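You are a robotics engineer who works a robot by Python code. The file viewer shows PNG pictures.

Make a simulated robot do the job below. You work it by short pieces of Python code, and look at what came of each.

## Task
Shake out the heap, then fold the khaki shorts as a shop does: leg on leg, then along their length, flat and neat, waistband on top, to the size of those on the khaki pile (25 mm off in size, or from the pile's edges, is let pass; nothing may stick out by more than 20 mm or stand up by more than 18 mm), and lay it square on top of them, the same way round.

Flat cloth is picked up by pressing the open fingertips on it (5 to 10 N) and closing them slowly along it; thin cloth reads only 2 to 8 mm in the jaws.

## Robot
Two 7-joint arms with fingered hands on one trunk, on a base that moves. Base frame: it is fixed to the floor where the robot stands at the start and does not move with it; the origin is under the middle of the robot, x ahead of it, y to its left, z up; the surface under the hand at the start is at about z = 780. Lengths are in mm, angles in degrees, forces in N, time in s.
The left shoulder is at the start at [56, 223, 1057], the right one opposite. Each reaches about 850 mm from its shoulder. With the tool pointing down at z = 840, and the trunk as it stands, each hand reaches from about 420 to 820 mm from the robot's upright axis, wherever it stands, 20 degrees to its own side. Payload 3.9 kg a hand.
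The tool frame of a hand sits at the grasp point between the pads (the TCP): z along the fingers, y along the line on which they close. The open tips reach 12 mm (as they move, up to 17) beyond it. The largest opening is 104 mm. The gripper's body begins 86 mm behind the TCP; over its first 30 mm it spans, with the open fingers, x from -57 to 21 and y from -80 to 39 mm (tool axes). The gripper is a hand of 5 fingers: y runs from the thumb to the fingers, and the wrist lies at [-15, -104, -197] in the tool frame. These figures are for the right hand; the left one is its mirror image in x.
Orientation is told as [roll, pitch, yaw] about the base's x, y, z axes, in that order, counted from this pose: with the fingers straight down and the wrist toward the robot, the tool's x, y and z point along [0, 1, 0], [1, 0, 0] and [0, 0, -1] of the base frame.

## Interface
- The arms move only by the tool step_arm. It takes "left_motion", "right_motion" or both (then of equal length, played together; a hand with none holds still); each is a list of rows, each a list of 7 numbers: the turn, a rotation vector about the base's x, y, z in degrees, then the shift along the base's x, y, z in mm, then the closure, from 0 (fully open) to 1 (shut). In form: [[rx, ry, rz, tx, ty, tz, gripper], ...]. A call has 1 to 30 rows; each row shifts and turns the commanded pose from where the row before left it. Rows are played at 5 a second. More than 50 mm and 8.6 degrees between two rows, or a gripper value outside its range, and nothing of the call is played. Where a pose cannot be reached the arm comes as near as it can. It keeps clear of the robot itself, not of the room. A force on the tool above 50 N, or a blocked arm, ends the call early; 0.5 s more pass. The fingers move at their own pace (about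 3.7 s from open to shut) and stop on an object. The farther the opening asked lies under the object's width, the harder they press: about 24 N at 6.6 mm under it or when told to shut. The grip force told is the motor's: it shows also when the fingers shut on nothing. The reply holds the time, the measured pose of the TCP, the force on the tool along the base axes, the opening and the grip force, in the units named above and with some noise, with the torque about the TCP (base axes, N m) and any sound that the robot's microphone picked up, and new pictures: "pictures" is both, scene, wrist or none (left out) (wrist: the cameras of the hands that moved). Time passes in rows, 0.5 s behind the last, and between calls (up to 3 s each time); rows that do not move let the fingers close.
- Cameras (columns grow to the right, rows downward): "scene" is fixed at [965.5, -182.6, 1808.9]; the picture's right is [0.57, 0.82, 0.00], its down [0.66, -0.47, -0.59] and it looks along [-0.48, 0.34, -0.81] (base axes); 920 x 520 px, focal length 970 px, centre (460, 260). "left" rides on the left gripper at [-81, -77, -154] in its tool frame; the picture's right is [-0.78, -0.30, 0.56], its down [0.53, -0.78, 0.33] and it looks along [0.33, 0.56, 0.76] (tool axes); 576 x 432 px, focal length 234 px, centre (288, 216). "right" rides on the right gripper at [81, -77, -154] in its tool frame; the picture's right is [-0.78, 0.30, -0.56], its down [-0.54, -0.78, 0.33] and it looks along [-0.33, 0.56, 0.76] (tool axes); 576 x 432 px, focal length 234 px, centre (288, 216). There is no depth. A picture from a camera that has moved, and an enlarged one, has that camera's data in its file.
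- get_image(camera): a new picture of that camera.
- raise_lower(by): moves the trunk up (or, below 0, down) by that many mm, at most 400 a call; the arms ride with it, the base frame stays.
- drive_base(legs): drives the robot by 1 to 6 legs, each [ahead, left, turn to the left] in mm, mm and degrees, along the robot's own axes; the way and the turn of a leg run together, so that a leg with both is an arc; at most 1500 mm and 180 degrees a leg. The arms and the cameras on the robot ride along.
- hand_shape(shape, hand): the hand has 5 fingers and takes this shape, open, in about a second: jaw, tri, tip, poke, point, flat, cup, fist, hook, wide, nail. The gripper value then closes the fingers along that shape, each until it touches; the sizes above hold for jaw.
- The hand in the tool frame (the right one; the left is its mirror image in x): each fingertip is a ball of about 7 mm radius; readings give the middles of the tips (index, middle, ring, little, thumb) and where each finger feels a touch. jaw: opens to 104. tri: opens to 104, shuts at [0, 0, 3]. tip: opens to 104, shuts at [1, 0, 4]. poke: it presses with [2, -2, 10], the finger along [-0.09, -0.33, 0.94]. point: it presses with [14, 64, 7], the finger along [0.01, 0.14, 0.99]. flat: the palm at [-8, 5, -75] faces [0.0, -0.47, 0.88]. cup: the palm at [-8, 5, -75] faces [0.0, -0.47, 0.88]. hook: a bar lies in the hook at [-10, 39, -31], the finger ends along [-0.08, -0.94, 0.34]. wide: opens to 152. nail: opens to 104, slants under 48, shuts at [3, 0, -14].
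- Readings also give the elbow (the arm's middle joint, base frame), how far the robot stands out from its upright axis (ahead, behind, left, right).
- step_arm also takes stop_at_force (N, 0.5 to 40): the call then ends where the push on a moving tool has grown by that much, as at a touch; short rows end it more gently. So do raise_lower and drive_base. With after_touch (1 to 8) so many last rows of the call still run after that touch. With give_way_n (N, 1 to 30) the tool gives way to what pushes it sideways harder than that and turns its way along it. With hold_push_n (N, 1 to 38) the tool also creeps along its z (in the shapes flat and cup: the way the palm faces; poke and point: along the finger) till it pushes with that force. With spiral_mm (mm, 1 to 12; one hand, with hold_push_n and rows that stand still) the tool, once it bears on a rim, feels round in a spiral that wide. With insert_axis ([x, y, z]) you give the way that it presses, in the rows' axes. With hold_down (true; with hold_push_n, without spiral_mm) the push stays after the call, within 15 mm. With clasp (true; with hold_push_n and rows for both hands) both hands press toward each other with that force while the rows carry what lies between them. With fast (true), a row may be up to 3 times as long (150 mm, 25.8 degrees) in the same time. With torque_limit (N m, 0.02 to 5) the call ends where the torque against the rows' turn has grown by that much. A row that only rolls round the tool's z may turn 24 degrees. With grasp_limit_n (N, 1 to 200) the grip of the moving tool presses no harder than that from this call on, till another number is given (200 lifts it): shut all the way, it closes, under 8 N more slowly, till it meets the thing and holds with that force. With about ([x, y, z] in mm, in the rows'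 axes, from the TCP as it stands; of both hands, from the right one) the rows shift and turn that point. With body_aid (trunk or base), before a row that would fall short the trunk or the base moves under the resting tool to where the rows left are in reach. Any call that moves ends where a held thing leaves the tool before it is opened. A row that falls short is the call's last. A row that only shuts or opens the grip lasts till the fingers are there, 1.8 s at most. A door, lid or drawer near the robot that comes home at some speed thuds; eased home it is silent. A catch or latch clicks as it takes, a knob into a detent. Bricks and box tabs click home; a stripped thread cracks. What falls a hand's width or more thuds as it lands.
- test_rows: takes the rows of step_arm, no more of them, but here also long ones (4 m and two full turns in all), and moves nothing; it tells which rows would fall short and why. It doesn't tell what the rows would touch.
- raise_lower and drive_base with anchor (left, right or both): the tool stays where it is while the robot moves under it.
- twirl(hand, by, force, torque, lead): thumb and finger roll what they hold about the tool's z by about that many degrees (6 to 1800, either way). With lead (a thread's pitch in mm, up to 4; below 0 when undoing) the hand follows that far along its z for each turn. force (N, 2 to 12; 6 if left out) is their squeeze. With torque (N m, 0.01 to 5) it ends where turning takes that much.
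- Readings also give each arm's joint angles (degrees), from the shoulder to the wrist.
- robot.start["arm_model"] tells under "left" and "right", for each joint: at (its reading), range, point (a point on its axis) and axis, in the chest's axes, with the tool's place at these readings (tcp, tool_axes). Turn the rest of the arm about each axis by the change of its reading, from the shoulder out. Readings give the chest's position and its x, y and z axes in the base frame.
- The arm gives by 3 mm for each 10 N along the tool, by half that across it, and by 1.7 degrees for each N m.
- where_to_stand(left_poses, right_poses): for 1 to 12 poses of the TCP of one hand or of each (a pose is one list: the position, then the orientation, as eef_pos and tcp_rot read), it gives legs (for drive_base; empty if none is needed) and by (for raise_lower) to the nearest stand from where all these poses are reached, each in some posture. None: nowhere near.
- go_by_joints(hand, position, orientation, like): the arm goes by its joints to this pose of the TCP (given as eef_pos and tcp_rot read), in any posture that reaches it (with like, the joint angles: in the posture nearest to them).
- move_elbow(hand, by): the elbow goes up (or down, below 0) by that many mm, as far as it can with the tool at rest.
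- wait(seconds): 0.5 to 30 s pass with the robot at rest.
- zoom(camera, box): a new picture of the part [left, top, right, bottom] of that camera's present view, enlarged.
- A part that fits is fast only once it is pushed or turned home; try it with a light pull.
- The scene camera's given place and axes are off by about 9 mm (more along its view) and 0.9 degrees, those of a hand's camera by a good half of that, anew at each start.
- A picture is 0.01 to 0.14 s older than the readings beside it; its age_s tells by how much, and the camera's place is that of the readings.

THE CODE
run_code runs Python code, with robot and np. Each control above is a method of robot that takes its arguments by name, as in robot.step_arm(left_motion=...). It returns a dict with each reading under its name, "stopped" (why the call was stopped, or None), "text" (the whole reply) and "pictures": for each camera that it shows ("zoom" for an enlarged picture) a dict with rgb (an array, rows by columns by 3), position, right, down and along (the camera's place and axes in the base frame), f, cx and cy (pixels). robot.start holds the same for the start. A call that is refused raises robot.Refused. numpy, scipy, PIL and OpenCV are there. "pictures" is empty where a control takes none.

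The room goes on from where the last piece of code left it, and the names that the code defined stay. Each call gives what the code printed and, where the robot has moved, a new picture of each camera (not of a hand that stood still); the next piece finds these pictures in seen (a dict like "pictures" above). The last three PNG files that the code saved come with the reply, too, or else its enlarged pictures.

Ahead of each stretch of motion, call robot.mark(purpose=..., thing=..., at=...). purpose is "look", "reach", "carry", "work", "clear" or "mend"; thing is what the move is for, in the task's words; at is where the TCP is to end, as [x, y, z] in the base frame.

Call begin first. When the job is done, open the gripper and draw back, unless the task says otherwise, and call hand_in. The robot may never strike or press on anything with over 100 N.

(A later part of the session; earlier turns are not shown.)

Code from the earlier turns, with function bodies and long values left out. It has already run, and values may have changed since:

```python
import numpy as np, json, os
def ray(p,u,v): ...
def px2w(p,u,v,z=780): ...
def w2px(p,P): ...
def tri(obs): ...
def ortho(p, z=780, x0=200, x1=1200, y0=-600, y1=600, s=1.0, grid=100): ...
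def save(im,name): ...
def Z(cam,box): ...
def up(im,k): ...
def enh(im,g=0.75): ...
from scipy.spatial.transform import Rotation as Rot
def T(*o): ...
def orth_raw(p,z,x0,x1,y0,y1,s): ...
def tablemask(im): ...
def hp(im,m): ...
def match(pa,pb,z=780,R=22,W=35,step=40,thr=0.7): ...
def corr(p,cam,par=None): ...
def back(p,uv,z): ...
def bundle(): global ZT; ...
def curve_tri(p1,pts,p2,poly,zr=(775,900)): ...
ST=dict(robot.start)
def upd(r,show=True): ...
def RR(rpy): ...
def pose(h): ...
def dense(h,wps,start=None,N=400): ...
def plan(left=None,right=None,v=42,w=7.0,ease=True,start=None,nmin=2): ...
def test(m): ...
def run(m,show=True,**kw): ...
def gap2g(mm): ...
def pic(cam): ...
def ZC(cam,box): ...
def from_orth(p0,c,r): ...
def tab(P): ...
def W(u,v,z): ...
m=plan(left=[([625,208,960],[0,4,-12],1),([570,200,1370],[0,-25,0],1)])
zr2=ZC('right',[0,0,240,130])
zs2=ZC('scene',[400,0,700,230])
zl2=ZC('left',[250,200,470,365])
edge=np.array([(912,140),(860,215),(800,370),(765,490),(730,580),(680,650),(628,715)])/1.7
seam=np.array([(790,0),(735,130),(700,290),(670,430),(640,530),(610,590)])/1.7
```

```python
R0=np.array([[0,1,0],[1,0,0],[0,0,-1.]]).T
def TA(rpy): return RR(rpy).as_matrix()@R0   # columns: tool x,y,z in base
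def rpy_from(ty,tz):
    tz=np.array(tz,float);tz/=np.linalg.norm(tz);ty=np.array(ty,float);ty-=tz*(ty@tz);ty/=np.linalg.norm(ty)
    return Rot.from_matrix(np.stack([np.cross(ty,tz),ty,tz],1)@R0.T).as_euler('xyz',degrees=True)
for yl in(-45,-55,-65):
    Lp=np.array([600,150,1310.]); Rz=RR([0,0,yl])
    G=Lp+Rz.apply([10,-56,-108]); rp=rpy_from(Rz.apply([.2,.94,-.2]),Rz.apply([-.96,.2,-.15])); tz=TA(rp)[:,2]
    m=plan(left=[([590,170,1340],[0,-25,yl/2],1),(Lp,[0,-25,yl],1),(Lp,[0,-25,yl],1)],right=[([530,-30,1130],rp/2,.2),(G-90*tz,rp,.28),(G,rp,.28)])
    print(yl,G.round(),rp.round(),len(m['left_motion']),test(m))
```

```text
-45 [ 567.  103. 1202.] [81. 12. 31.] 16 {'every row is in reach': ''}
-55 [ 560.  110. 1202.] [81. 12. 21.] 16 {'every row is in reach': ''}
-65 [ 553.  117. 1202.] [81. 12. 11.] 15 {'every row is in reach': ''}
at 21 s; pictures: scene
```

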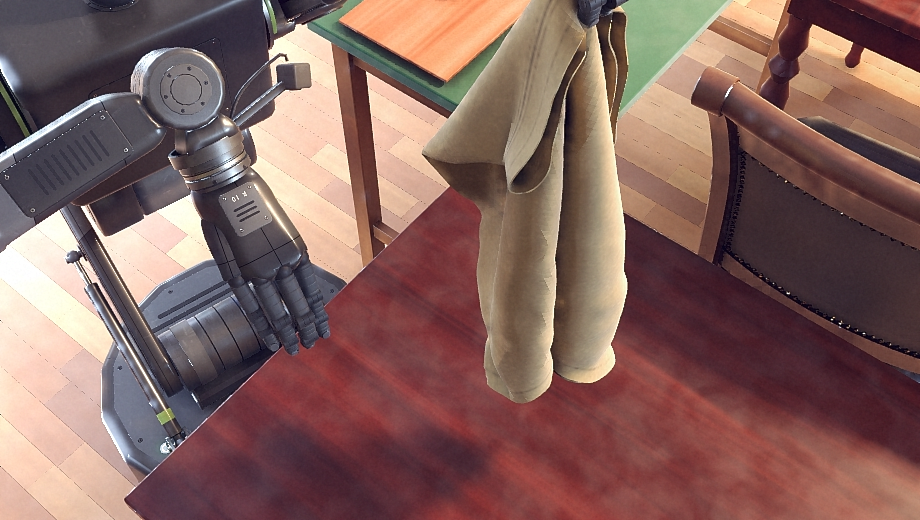

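```python
yl=-50; Lp=np.array([600,150,1320.]); Rz=RR([0,0,yl])
G=Lp+Rz.apply([10,-56,-108]); rp=rpy_from(Rz.apply([.2,.94,-.2]),Rz.apply([-.96,.2,-.15])); tz=TA(rp)[:,2]
m=plan(left=[([587,172,1342],[0,-25,yl*.55],1),(Lp,[0,-25,yl],1)],right=[([535,-35,1135],rp*.55,.15),(G-100*tz,rp,.28)],w=6)
print(test(m))
robot.mark(purpose='reach',thing='right end of the waistband of the khaki shorts',at=G.round().tolist())
r=run(m)
```

```text
{'every row is in reach': ''}
t 25.1 stopped: None
  left [600.0, 149.9, 1320.5] [-0.2, -25.1, -49.7] F [-0.1, 0.4, -2.2] gap 8.2 grip 24.4
  right [609.1, 18.6, 1228.1] [81.0, 11.3, 26.3] F [3.8, 1.2, -1.5] gap 77.1 grip 0.1
   left joints allow a turn about the tool's z of : [20.0, -110.0]
   right joints allow a turn about the tool's z of : [30.0, -40.0]
at 25 s; pictures: scene, right, left
```

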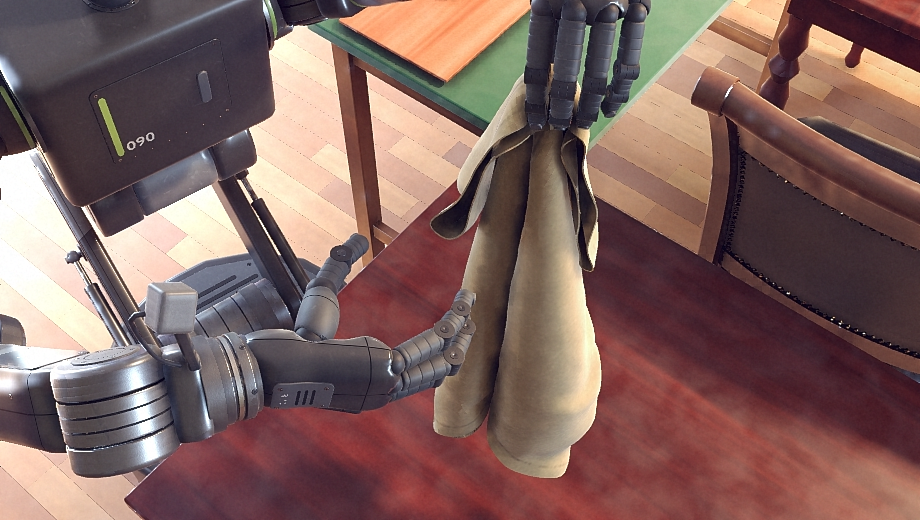

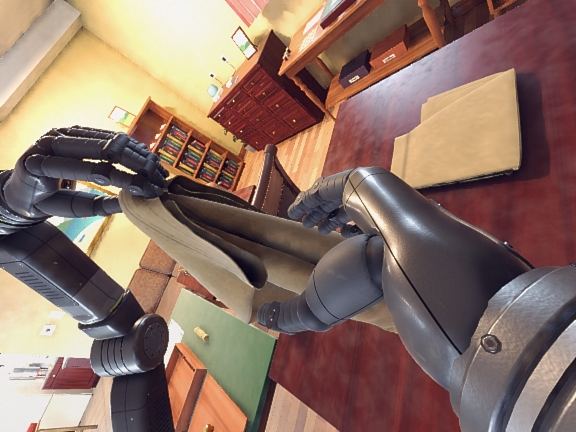

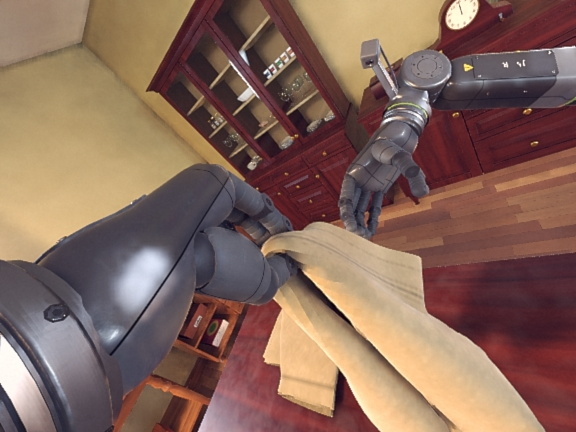

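```python
zs2=ZC('scene',[400,90,630,290]); zl2=ZC('left',[330,200,470,330]); zr2=ZC('right',[170,200,320,330])
Rpile=robot.get_image(camera='right')['pictures']['right']; zpR=Z('right',[380,55,540,200])
save(np.hstack([up(zs2['rgb'][:,160:760],1.66)[:860],up(enh(zr2['rgb']),2)[:860]]),'a.png'); save(up(enh(zl2['rgb']),2),'b.png')
```

```text
at 26 s; pictures: b.png
```

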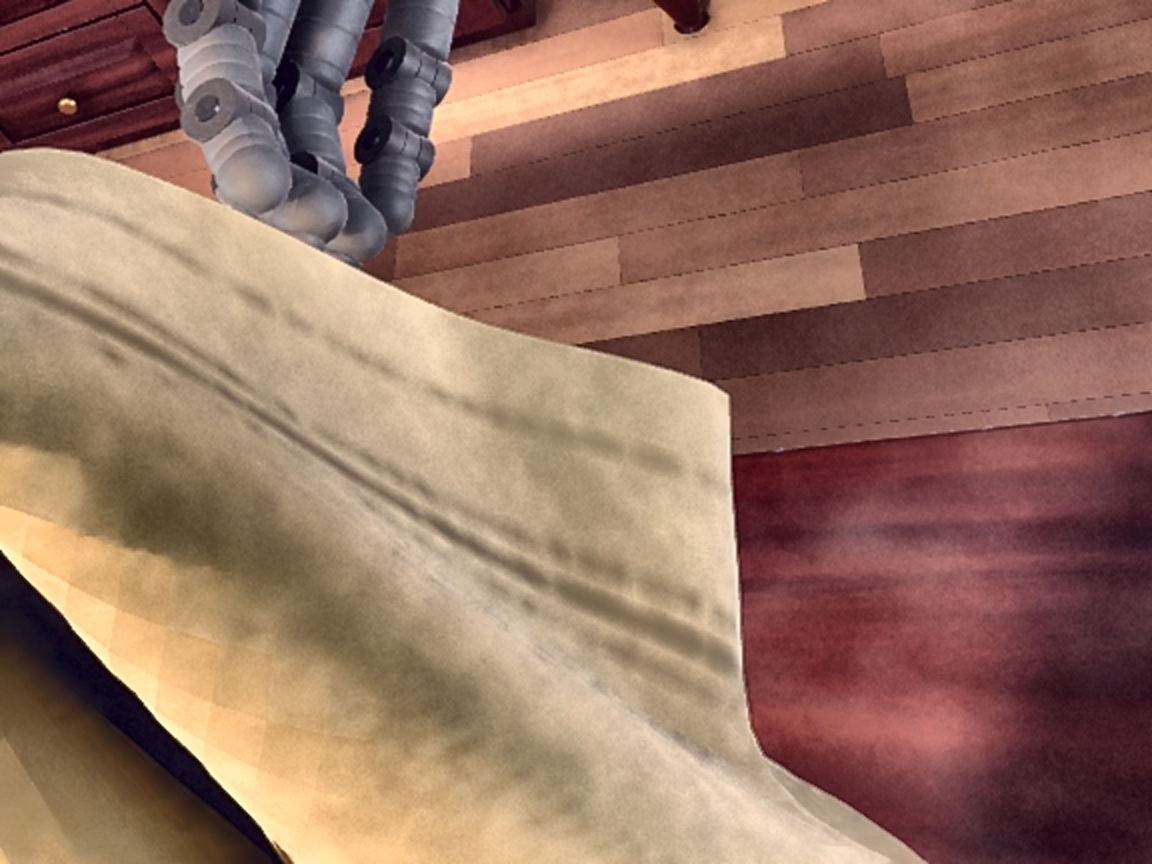

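```python
save(up(zs2['rgb'],1.8),'c.png'); save(up(enh(zr2['rgb']),2),'d.png')
```

```text
at 26 s; pictures: c.png, d.png
```

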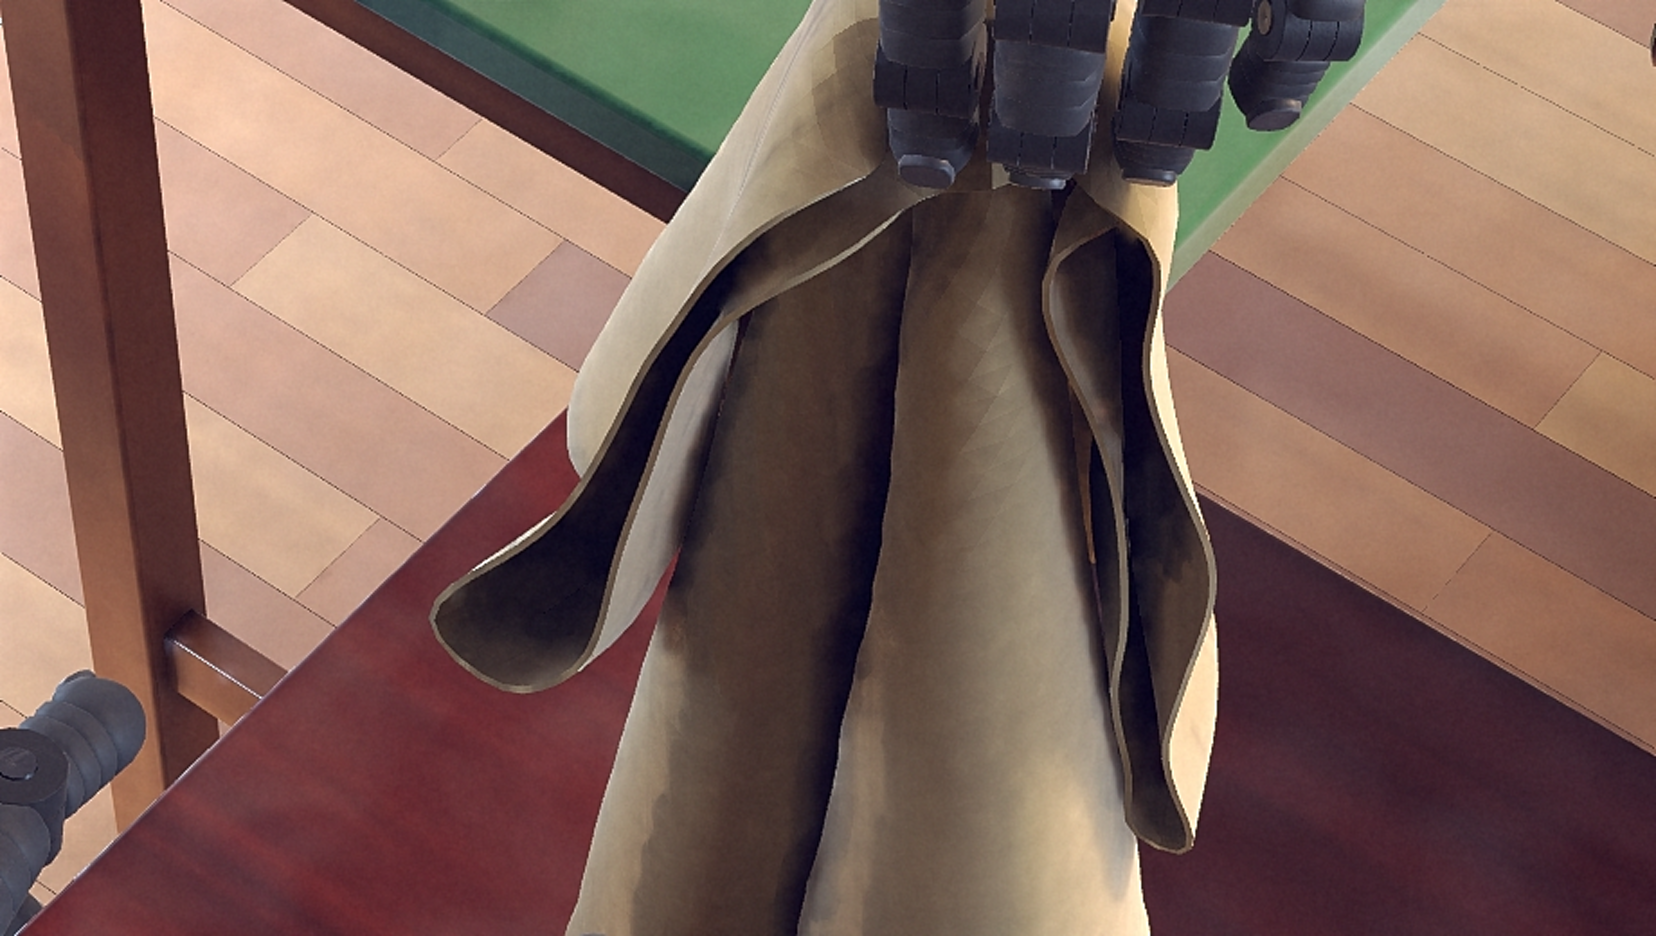

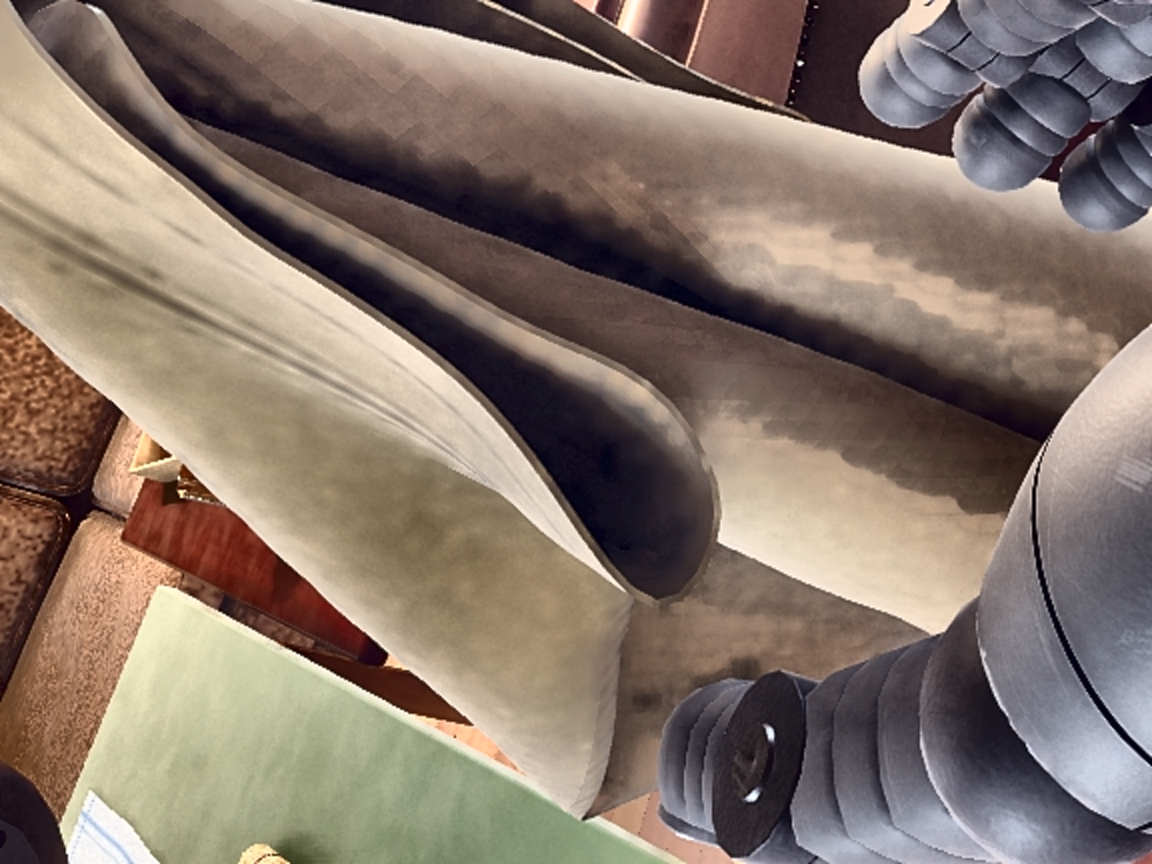

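```python
def intool(h,X): p,r=pose(h); return (np.asarray(X)-p)@TA(r)
C=T((zs2,432/1.8,618/1.8),(zr2,652/2,603/2),(zl2,728/2,393/2)); print(intool('right',C).round())
def ctri(p1,pts,p2,poly,rng=(60,900)):
    poly=np.array(poly,float); dn=np.concatenate([np.linspace(poly[i],poly[i+1],40) for i in range(len(poly)-1)]); out=[]
    for u,v in pts:
        o,d=ray(p1,u,v); P=o+np.arange(*rng,0.5)[:,None]*d; q=w2px(p2,P)
        dd=np.linalg.norm(q[:,None]-dn[None],axis=2).min(1); i=dd.argmin(); out.append((P[i],dd[i]))
    return out
fr=np.array([(880,170),(790,215),(720,270),(660,355),(605,450),(560,515),(500,555),(445,595),(432,618)])/1.8
bk=np.array([(432,618),(450,655),(490,680),(530,692),(570,675),(595,640),(615,570),(650,460),(690,365),(730,315),(830,265),(915,200)])/1.8
for P,e in ctri(zr2,np.array([(250,230),(400,325),(490,405),(560,500),(610,570)])/2,zs2,fr,(150,400)): print('front',P.round(),intool('right',P).round(),round(e,1))
for P,e in ctri(zr2,np.array([(400,255),(530,325),(640,380),(700,450),(718,510),(700,570)])/2,zs2,bk,(150,400)): print('back',P.round(),intool('right',P).round(),round(e,1))
for P,e in ctri(zl2,np.array([(740,670)])/2,zr2,np.array([(490,478),(560,545),(620,595)])/2,(100,400)): print('band bottom',P.round(),intool('right',P).round(),round(e,1))
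# fingertip check of the right camera
tips=np.array(ST['right_fingertips']); p,r_=pose('right'); print((w2px(zr2,p+tips@TA(r_).T)*2).round(), (w2px(zs2,p+tips@TA(r_).T)*1.8).round(),(w2px(zl2,p+tips@TA(r_).T)*2).round())
```

```text
[ 557.   72. 1201.] [array([-2.7, -1.2]), array([0.4, 3.2]), array([-6. ,  2.1])]
[-19. -17.  75.]
front [ 585.  100. 1276.] [62.  5. 75.] 0.6
front [ 582.   90. 1253.] [37.  2. 71.] 0.2
front [ 576.   84. 1237.] [20. -2. 71.] 0.5
front [ 568.   78. 1221.] [ 3. -9. 73.] 0.1
front [ 560.   77. 1209.] [-11. -14.  76.] 0.1
back [ 591.   94. 1256.] [42. 11. 69.] 0.5
back [ 594.   50. 1253.] [30. -4. 31.] 0.2
back [ 591.   61. 1228.] [ 8.  3. 46.] 0.1
back [ 582.   79. 1202.] [-15.   8.  70.] 0.1
back [ 574.   78. 1194.] [-23.   2.  74.] 0.2
back [ 565.   74. 1195.] [-24.  -8.  74.] 0.1
band bottom [ 549.  110. 1190.] [-22.  -5. 113.] 0.4
[[ 900.   58.]
 [ 995.  127.]
 [1098.  170.]
 [1248.  194.]
 [ 712.  737.]] [[ 594.  977.]
 [ 566. 1039.]
 [ 539. 1116.]
 [ 478. 1229.]
 [  91.  722.]] [[231. 165.]
 [289. 200.]
 [329. 221.]
 [360. 198.]
 [674. -82.]]
at 26 s; pictures: none, as the robot has not moved
```

```python
p,rp=pose('right'); G=p+TA(rp)@np.array([1,1,96.])
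m=plan(right=[(G,rp,gap2g(58))],v=28)
robot.mark(purpose='reach',thing='right end of the waistband of the khaki shorts',at=G.round().tolist())
r=run(m)
za=Z('scene',[400,90,630,290]); save(up(za['rgb'],1.3),'a.png')
```

```text
t 27.8 stopped: None
  left [600.1, 150.2, 1320.4] [-0.2, -25.1, -49.7] F [-0.1, 0.6, -2.2] gap 8.2 grip 24.0
  right [565.7, 103.1, 1214.2] [81.4, 11.7, 26.4] F [3.7, 1.0, -1.4] gap 57.4 grip 0.1
   right joints allow a turn about the tool's z of : [50.0, -40.0]
at 28 s; pictures: scene, right, a.png
```

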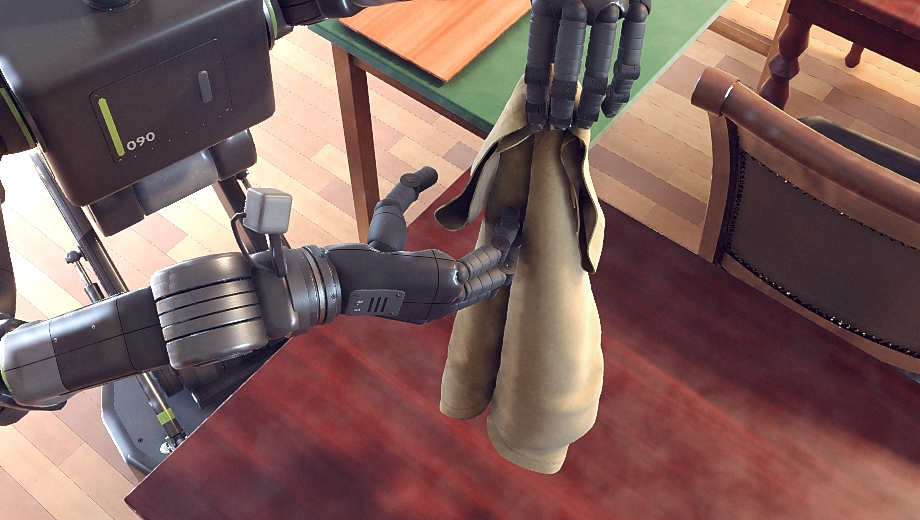

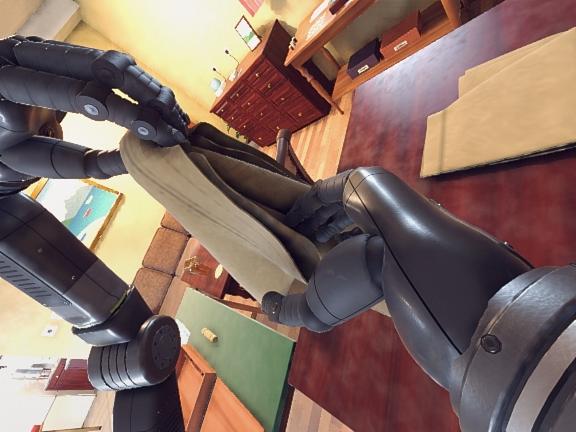

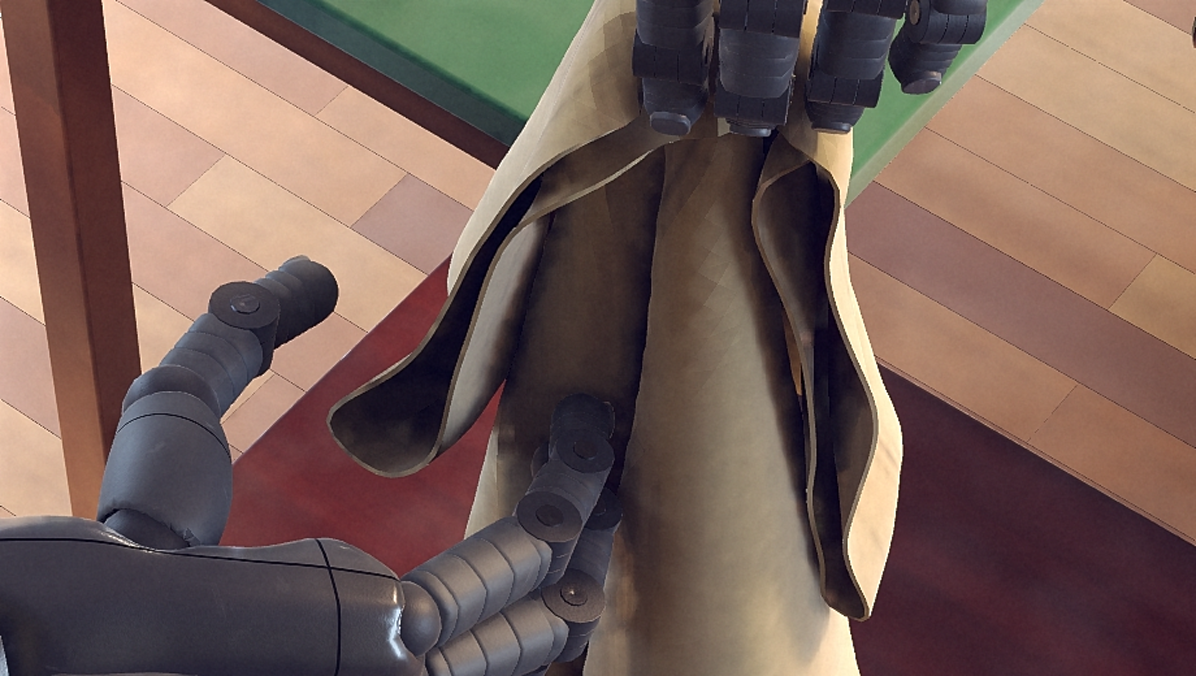

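```python
robot.mark(purpose='work',thing='pinch the right end of the waistband',at=G.round().tolist())
r=run({'right_motion':[[0,0,0,0,0,0,1.0]]})
za=Z('scene',[400,90,630,290]); save(up(za['rgb'],1.3),'a.png'); save(up(enh(Z('right',[220,170,380,320])['rgb']),1.6),'b.png')
```

```text
t 30.8 stopped: None
  left [600.1, 150.3, 1320.4] [-0.2, -25.1, -49.7] F [-0.1, 0.4, -2.3] gap 8.2 grip 23.9
  right [565.8, 102.9, 1214.4] [81.4, 11.7, 26.4] F [3.9, 1.5, -1.4] gap 0.0 grip 24.1
   left_mean force : [-0.18, 0.47, -2.15]
   right_mean force : [3.93, 1.24, -1.47]
   right joints allow a turn about the tool's z of : [50.0, -40.0]
at 31 s; pictures: scene, right, a.png, b.png
```

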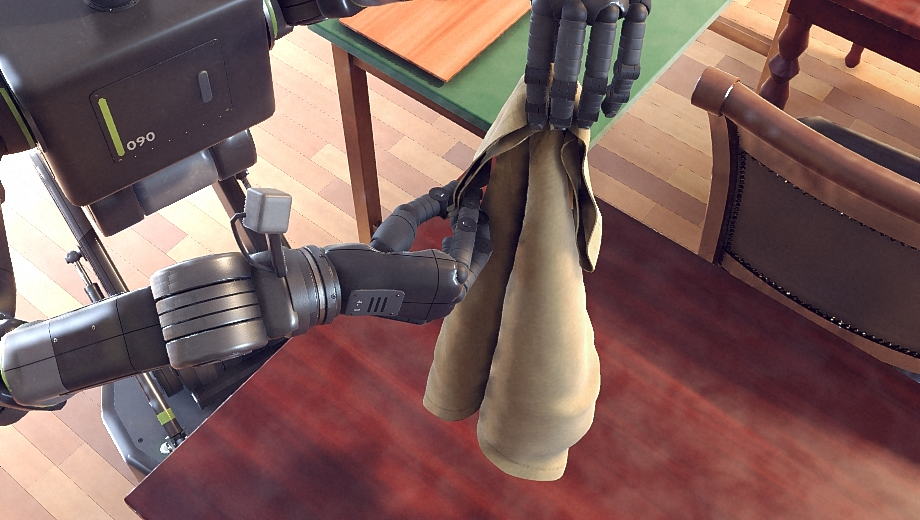

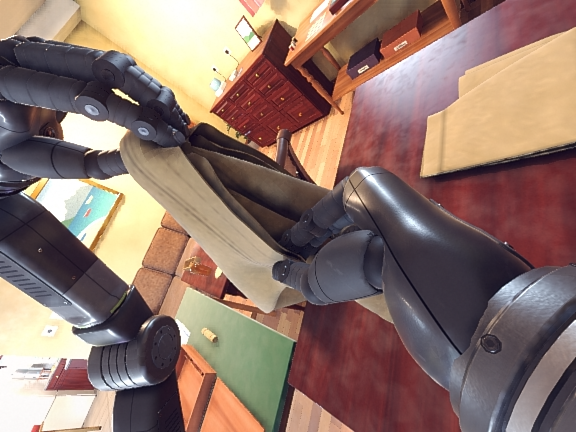

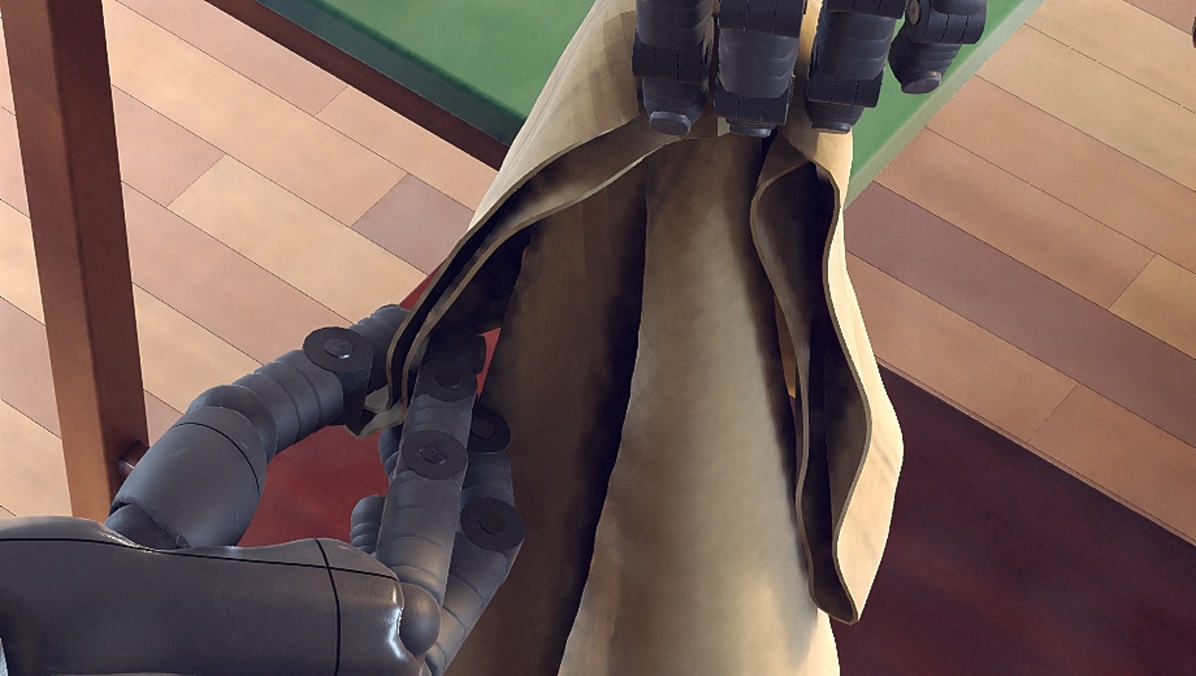

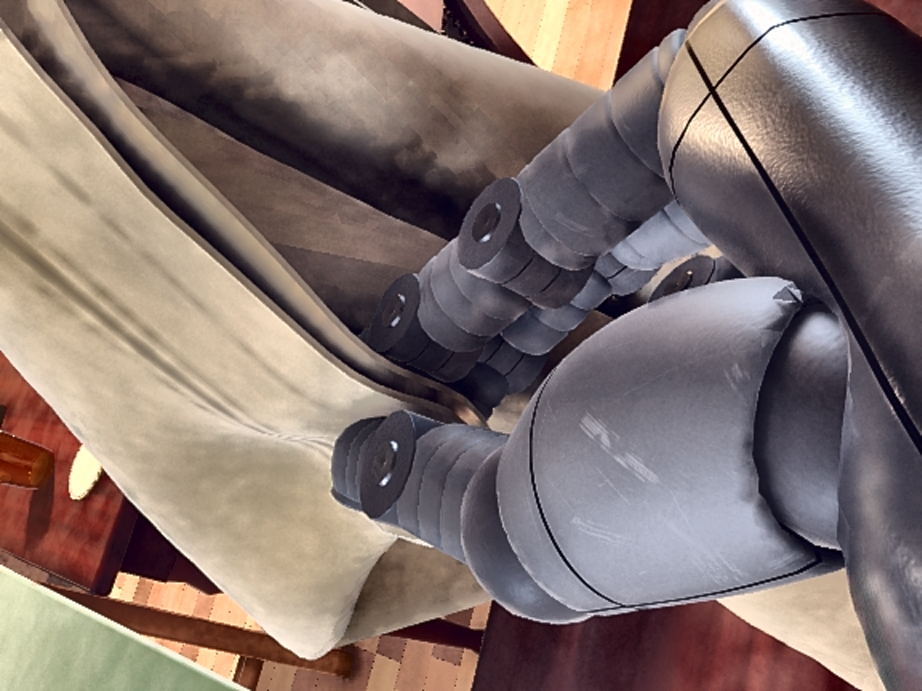

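```python
m=plan(left=[([600,165,1315],[0,-25,-50],1),([598,170,1305],[0,-25,-50],1)],right=[([572,52,1300],[42,-3,20],1),([575,72,1380],[0,-20,10],1)],w=6.5)
print(len(m['left_motion']),test(m))
robot.mark(purpose='work',thing='take the khaki shorts over by the waistband end',at=[575,72,1380])
r=run(m); print(ST['right_fingertips'])
```

```text
16 {'right hand would fall short': 'row 14, 15, 16 (row 14: the arm is stretched; short by 9.0 mm and 5.0 degrees; the last pose is in reach with the trunk moved by 150.0 mm; with body_aid the robot looks for a place from which the rows are in reach)'}
t 37.9 stopped: None
  left [598.8, 169.9, 1306.9] [0.3, -25.0, -50.4] F [-0.2, -0.1, -1.4] gap 8.1 grip 23.5
  right [574.6, 60.1, 1360.6] [11.2, -14.9, 11.5] F [0.0, -0.5, -0.5] gap 0.0 grip 24.2
   right hand out of reach, approached as far as the arm can : row 14 (row 14: the arm is stretched; short by 9.0 mm and 5.0 degrees)
   left joints allow a turn about the tool's z of : [20.0, -120.0]
   right joints allow a turn about the tool's z of : [0.0, -10.0]
[[5.7, 3.7, 4.0], [-11.3, 0.5, 3.9], [-28.3, 0.0, 0.8], [-42.8, 2.7, -12.1], [-0.4, -9.6, 3.0]]
at 38 s; pictures: scene, right, left
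```

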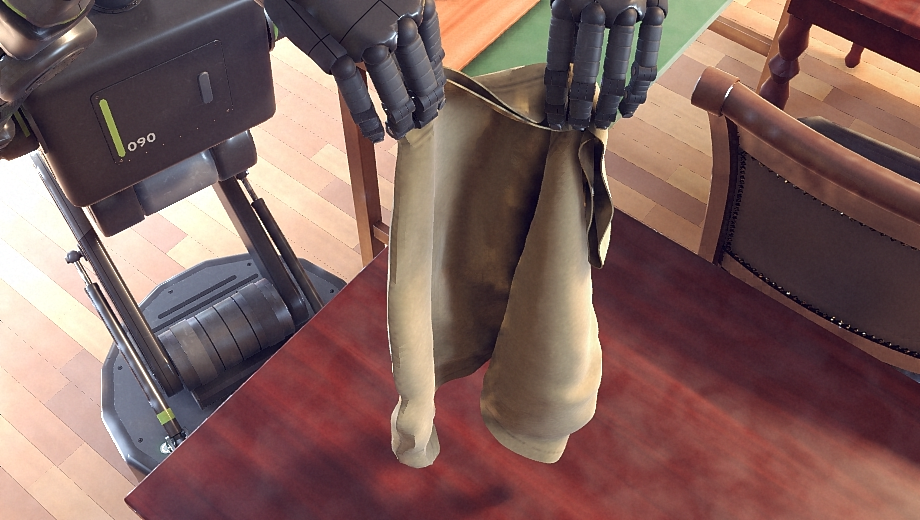

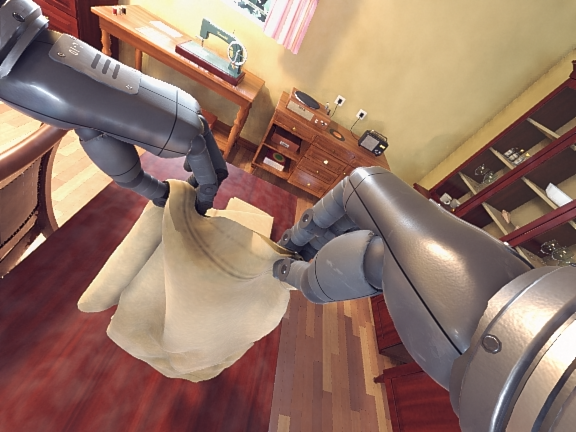

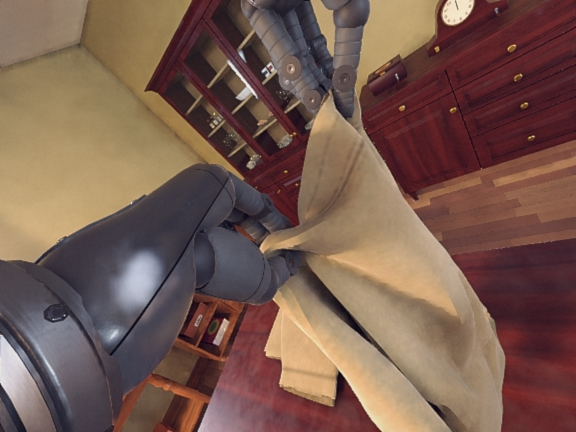

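```python
save(up(enh(Z('left',[280,50,400,150])['rgb']),1.6),'a.png'); save(up(enh(Z('right',[240,200,360,310])['rgb']),1.6),'b.png'); save(up(enh(Z('scene',[350,50,520,160])['rgb']),1.2),'c.png')
print(ST['right_joint angles'],ST['right_elbow'])
```

```text
[148.8, -13.5, -76.9, 10.5, -86.9, 84.0, -157.4] [256.0, -128.0, 1298.0]
at 41 s; pictures: a.png, b.png, c.png
```

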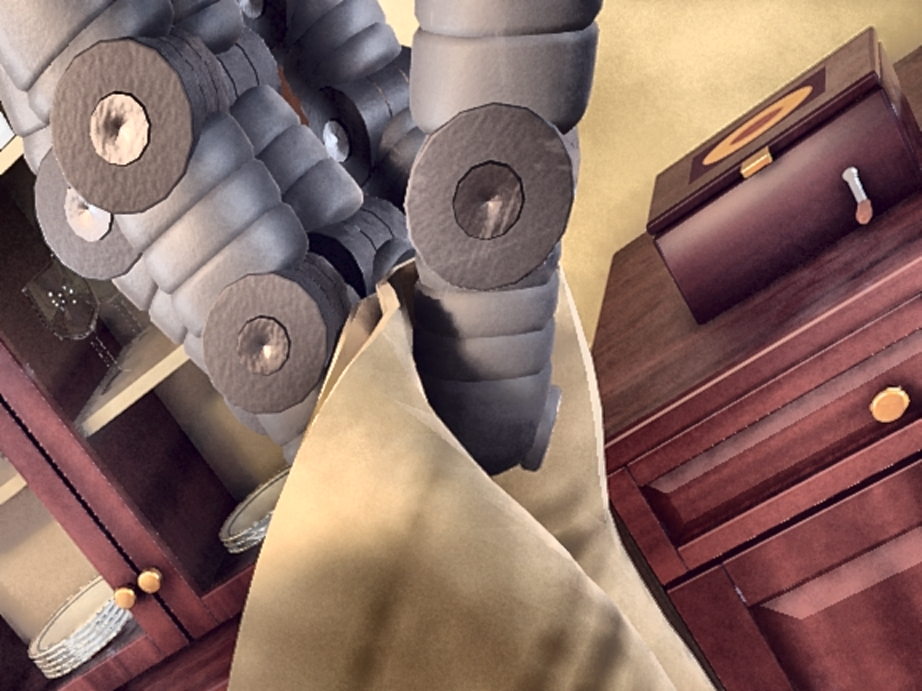

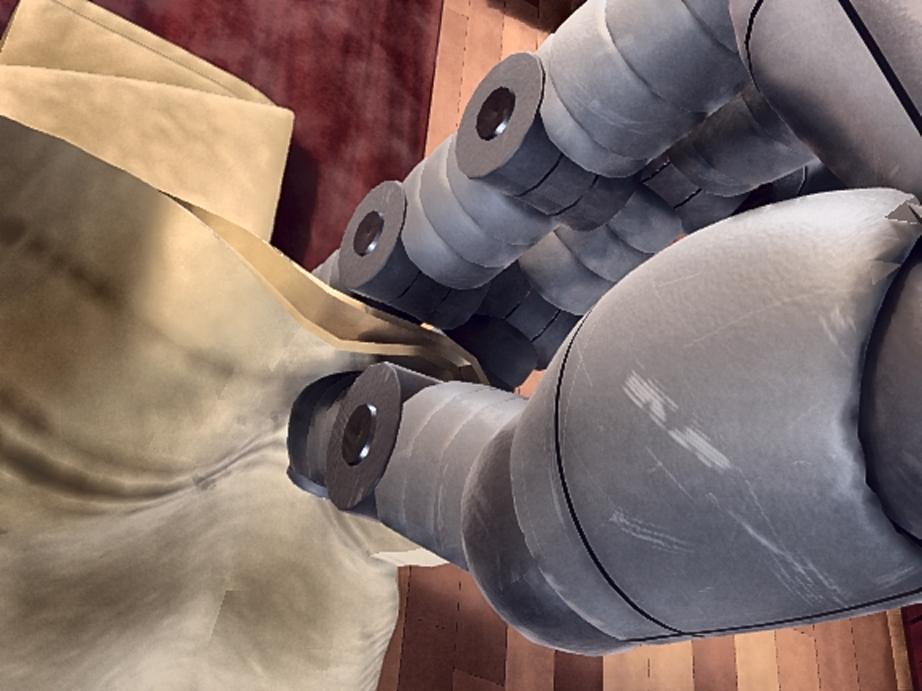

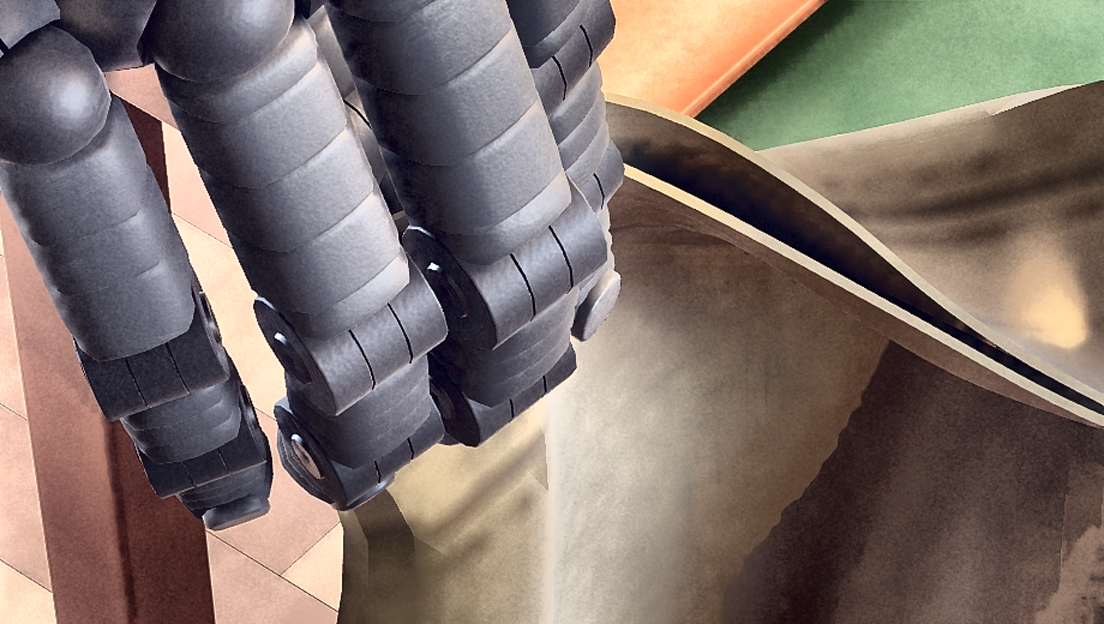

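```python
m=plan(left=[([590,250,1300],[-20,-20,-35],.4),([545,310,1130],[-70,-5,-10],.28)],right=[([570,45,1355],[5,-22,8],1),([560,15,1340],[-5,-32,5],1)],w=6.5)
m['left_motion']=[[0,0,0,0,0,0,.62]]+m['left_motion']; m['right_motion']=[[0,0,0,0,0,0,1]]+m['right_motion']
t_=test(m); print(len(m['left_motion']),t_)
if 'every row is in reach' in t_:
    robot.mark(purpose='reach',thing='left end of the waistband of the khaki shorts',at=[560,130,1050])
    r=run(m)
```

```text
14 {'every row is in reach': ''}
t 44.7 stopped: None
  left [544.2, 309.9, 1130.1] [-70.5, -4.8, -10.1] F [0.0, -0.9, -0.8] gap 74.8 grip 0.1
  right [559.5, 15.1, 1339.5] [-5.0, -32.1, 4.9] F [0.2, -0.2, -1.4] gap 0.0 grip 24.1
   left joints allow a turn about the tool's z of : [90.0, -90.0]
   right joints allow a turn about the tool's z of : [50.0, -30.0]
at 45 s; pictures: scene, right, left
```

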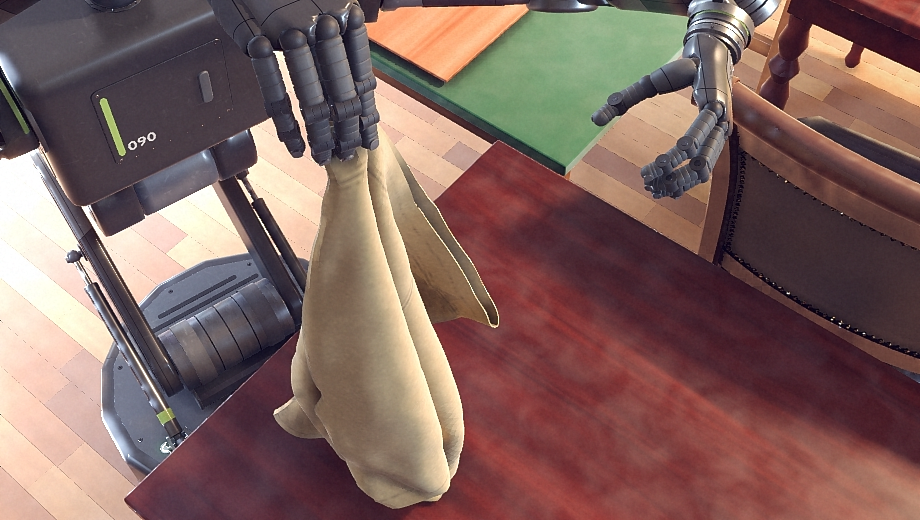

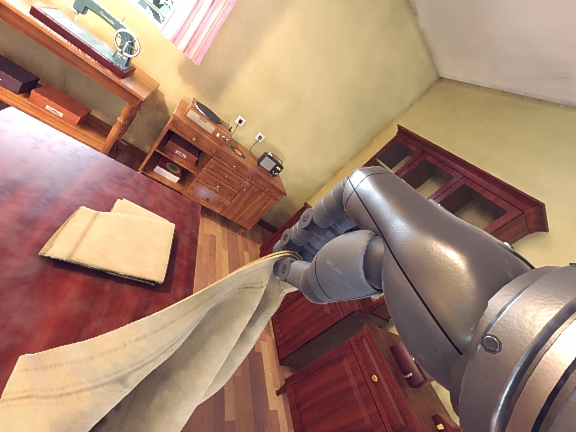

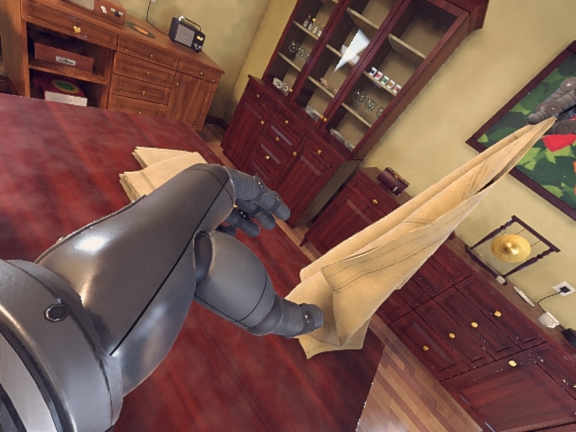

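```python
zs2=ZC('scene',[380,220,560,350]); zl2=ZC('left',[295,200,455,330]); zr2=ZC('right',[0,310,160,432])
save(up(zs2['rgb'],1.5),'a.png'); save(up(enh(zl2['rgb']),2),'b.png'); save(up(enh(zr2['rgb']),2),'c.png')
```

```text
at 48 s; pictures: a.png, b.png, c.png
```

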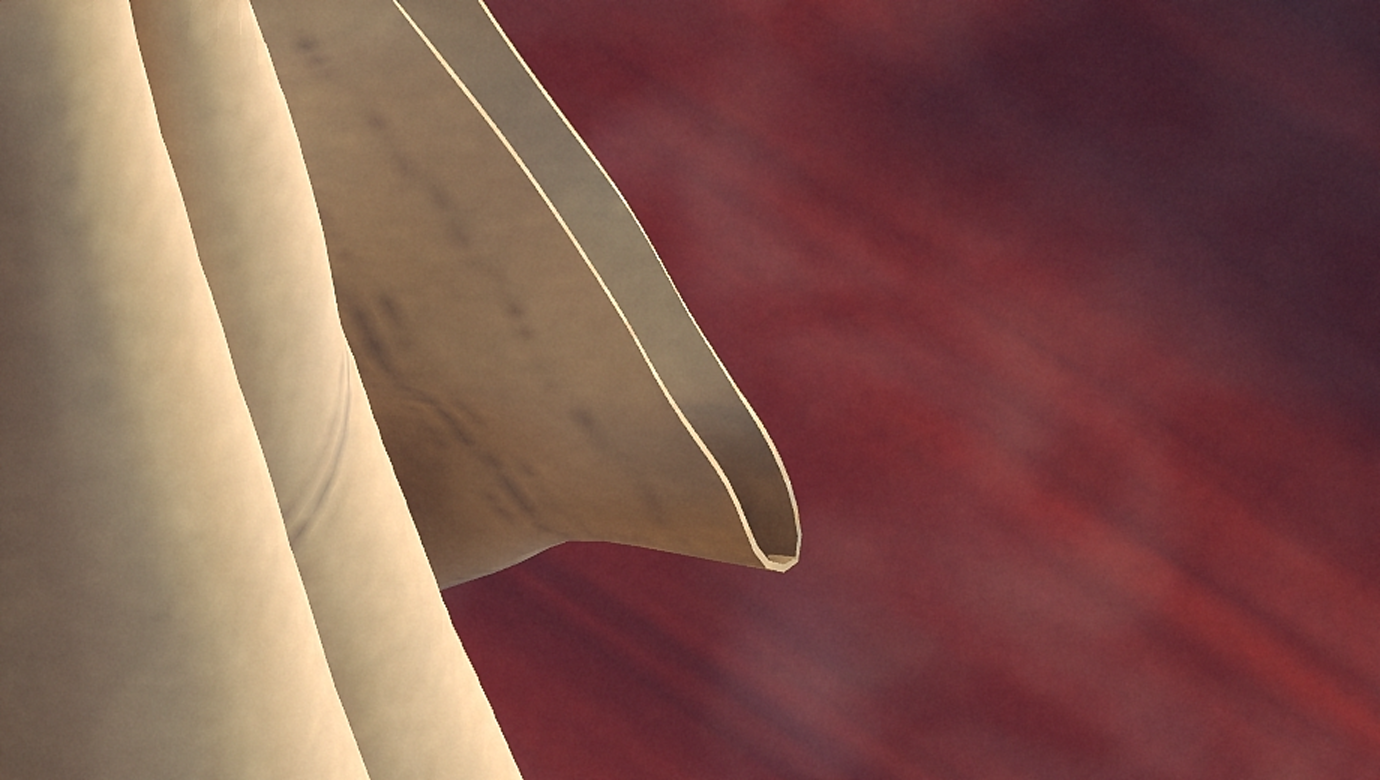

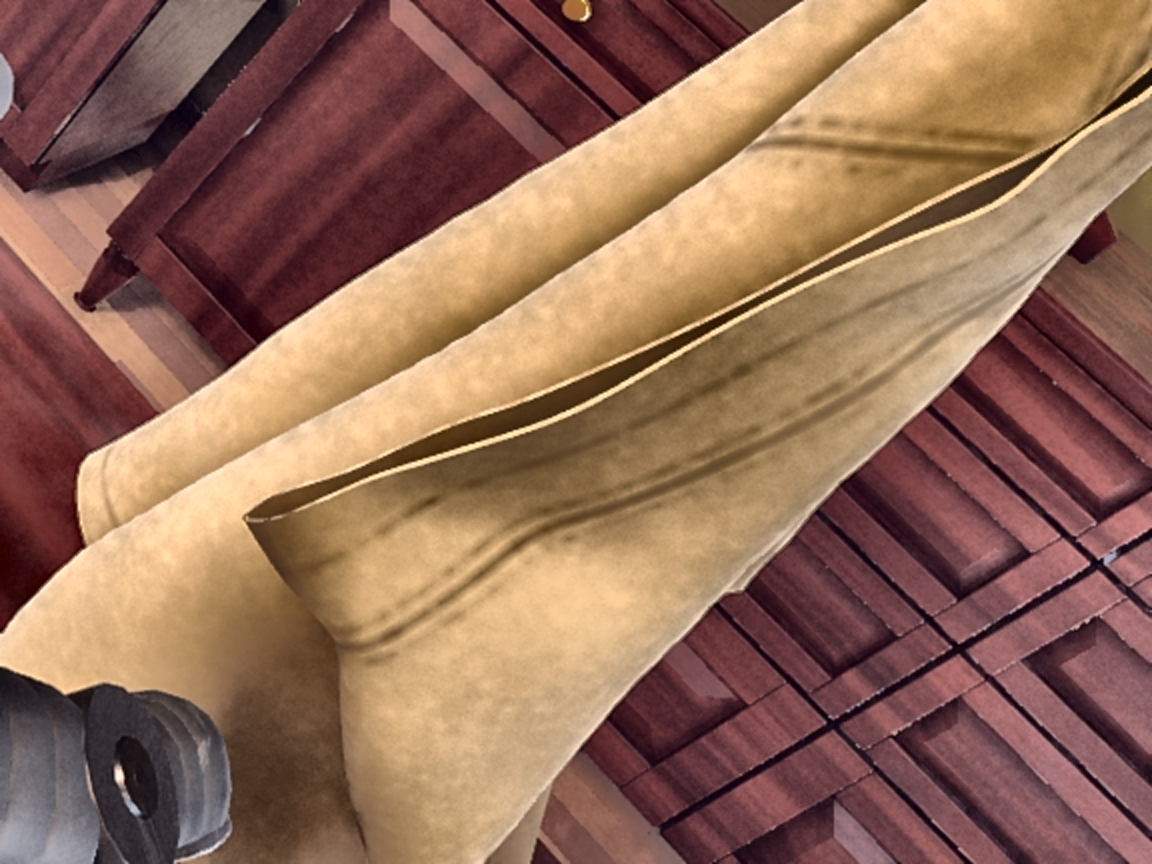

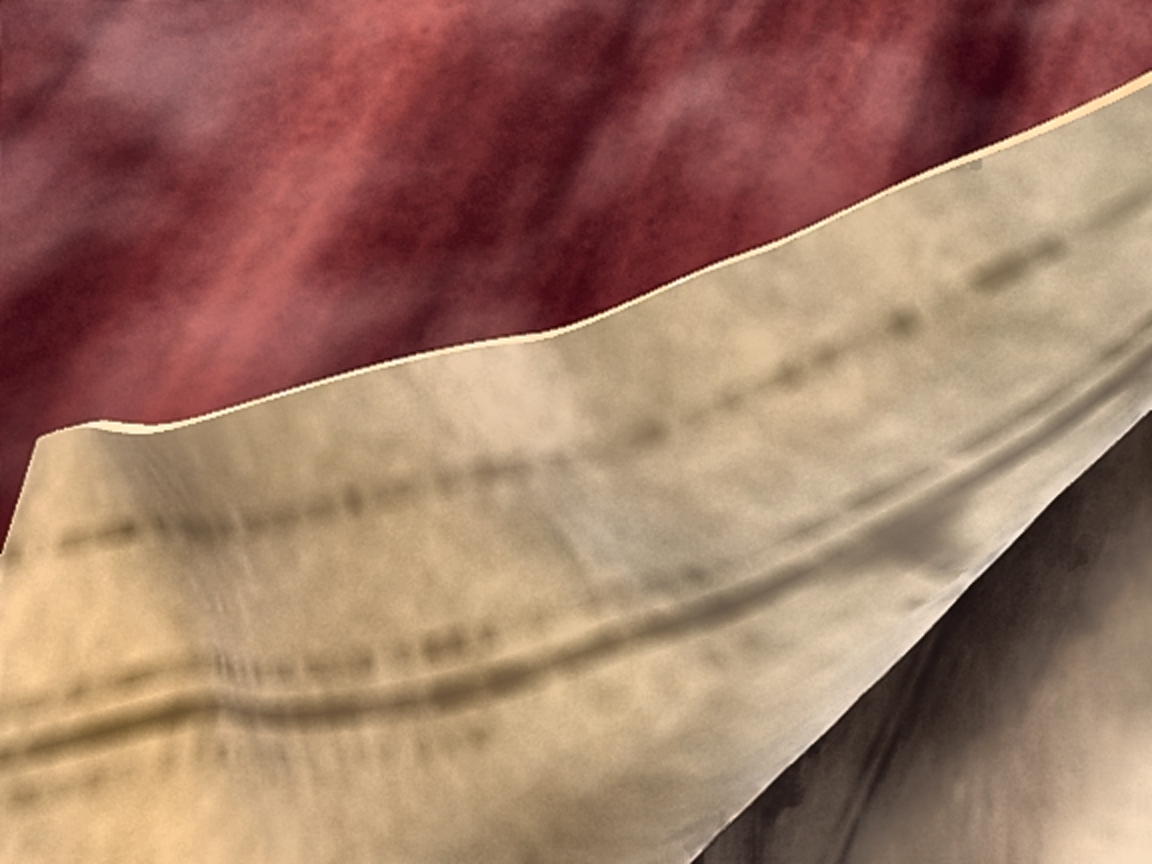

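```python
C=T((zs2,783/1.5,570/1.5),(zl2,246/2,520/2),(zr2,38/2,440/2))
B=T((zs2,570/1.5,541/1.5),(zl2,338/2,650/2))
fr=np.array([(483,0),(560,110),(630,210),(690,315),(760,420),(790,480),(800,535),(790,568)])/1.5
E=ctri(zl2,np.array([(320,503),(400,470),(570,412),(750,315)])/2,zs2,fr,(200,500))
for P,e in E: print(P.round(),round(e,1),np.linalg.norm(P-C).round())
ed=E[2][0]-C; ed/=np.linalg.norm(ed); dn=B-C; dn-=ed*(dn@ed); dn/=np.linalg.norm(dn); print(ed,dn)
ty=np.cross(dn,ed); ty*=np.sign(ty[0]); rp=rpy_from(ty,dn); print(rp, TA(rp).round(2))
G=C+22*ed+24*dn; print(G, np.linalg.norm(C-pose('right')[0]))
```

```text
[ 560.  132. 1013.] [array([ 3. , -7.5]), array([-3.1, -0.9]), array([7.2, 4.2])]
[527. 110. 999.] [array([-5.1, -3.7]), array([-2.9, -1.7])]
[ 549.  134. 1037.] 0.1 26.0
[ 544.  128. 1057.] 0.6 46.0
[ 533.  118. 1094.] 1.3 86.0
[ 528.  105. 1133.] 0.7 127.0
[-0.31083645 -0.16270486  0.93643357] [-0.77305826 -0.52991008 -0.34867783]
[-69.57735754  -2.23137685 -56.4010171 ] [[ 0.31  0.55 -0.77]
 [ 0.16 -0.83 -0.53]
 [-0.94  0.04 -0.35]]
[ 534.11091946  115.72296055 1025.68963593] 346.37380157633197
at 48 s; pictures: none, as the robot has not moved
```

```python
for yw in(-56,-45,-35):
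    rp=np.array([-70,-2,yw]); tz=TA(rp)[:,2]
    m=plan(left=[(G-70*tz,rp,.4),(G,rp,.45)])
    print(yw,(G-70*tz).round(),test(m))
print(ST['left_joint angles'])
```

```text
-56 [ 588.  153. 1050.] {'left hand would fall short': 'row 7 (row 7: joint 4, 6 at its end (1 is at the shoulder); short by 4.0 mm and 1.0 degrees; another posture of the arm reaches the last pose; with body_aid the robot looks for a place from which the rows are in reach)'}
-45 [ 580.  163. 1050.] {'every row is in reach': ''}
-35 [ 571.  170. 1050.] {'every row is in reach': ''}
[81.4, 64.4, -39.3, 76.7, 132.9, -69.6, 24.2]
at 51 s; pictures: scene
```

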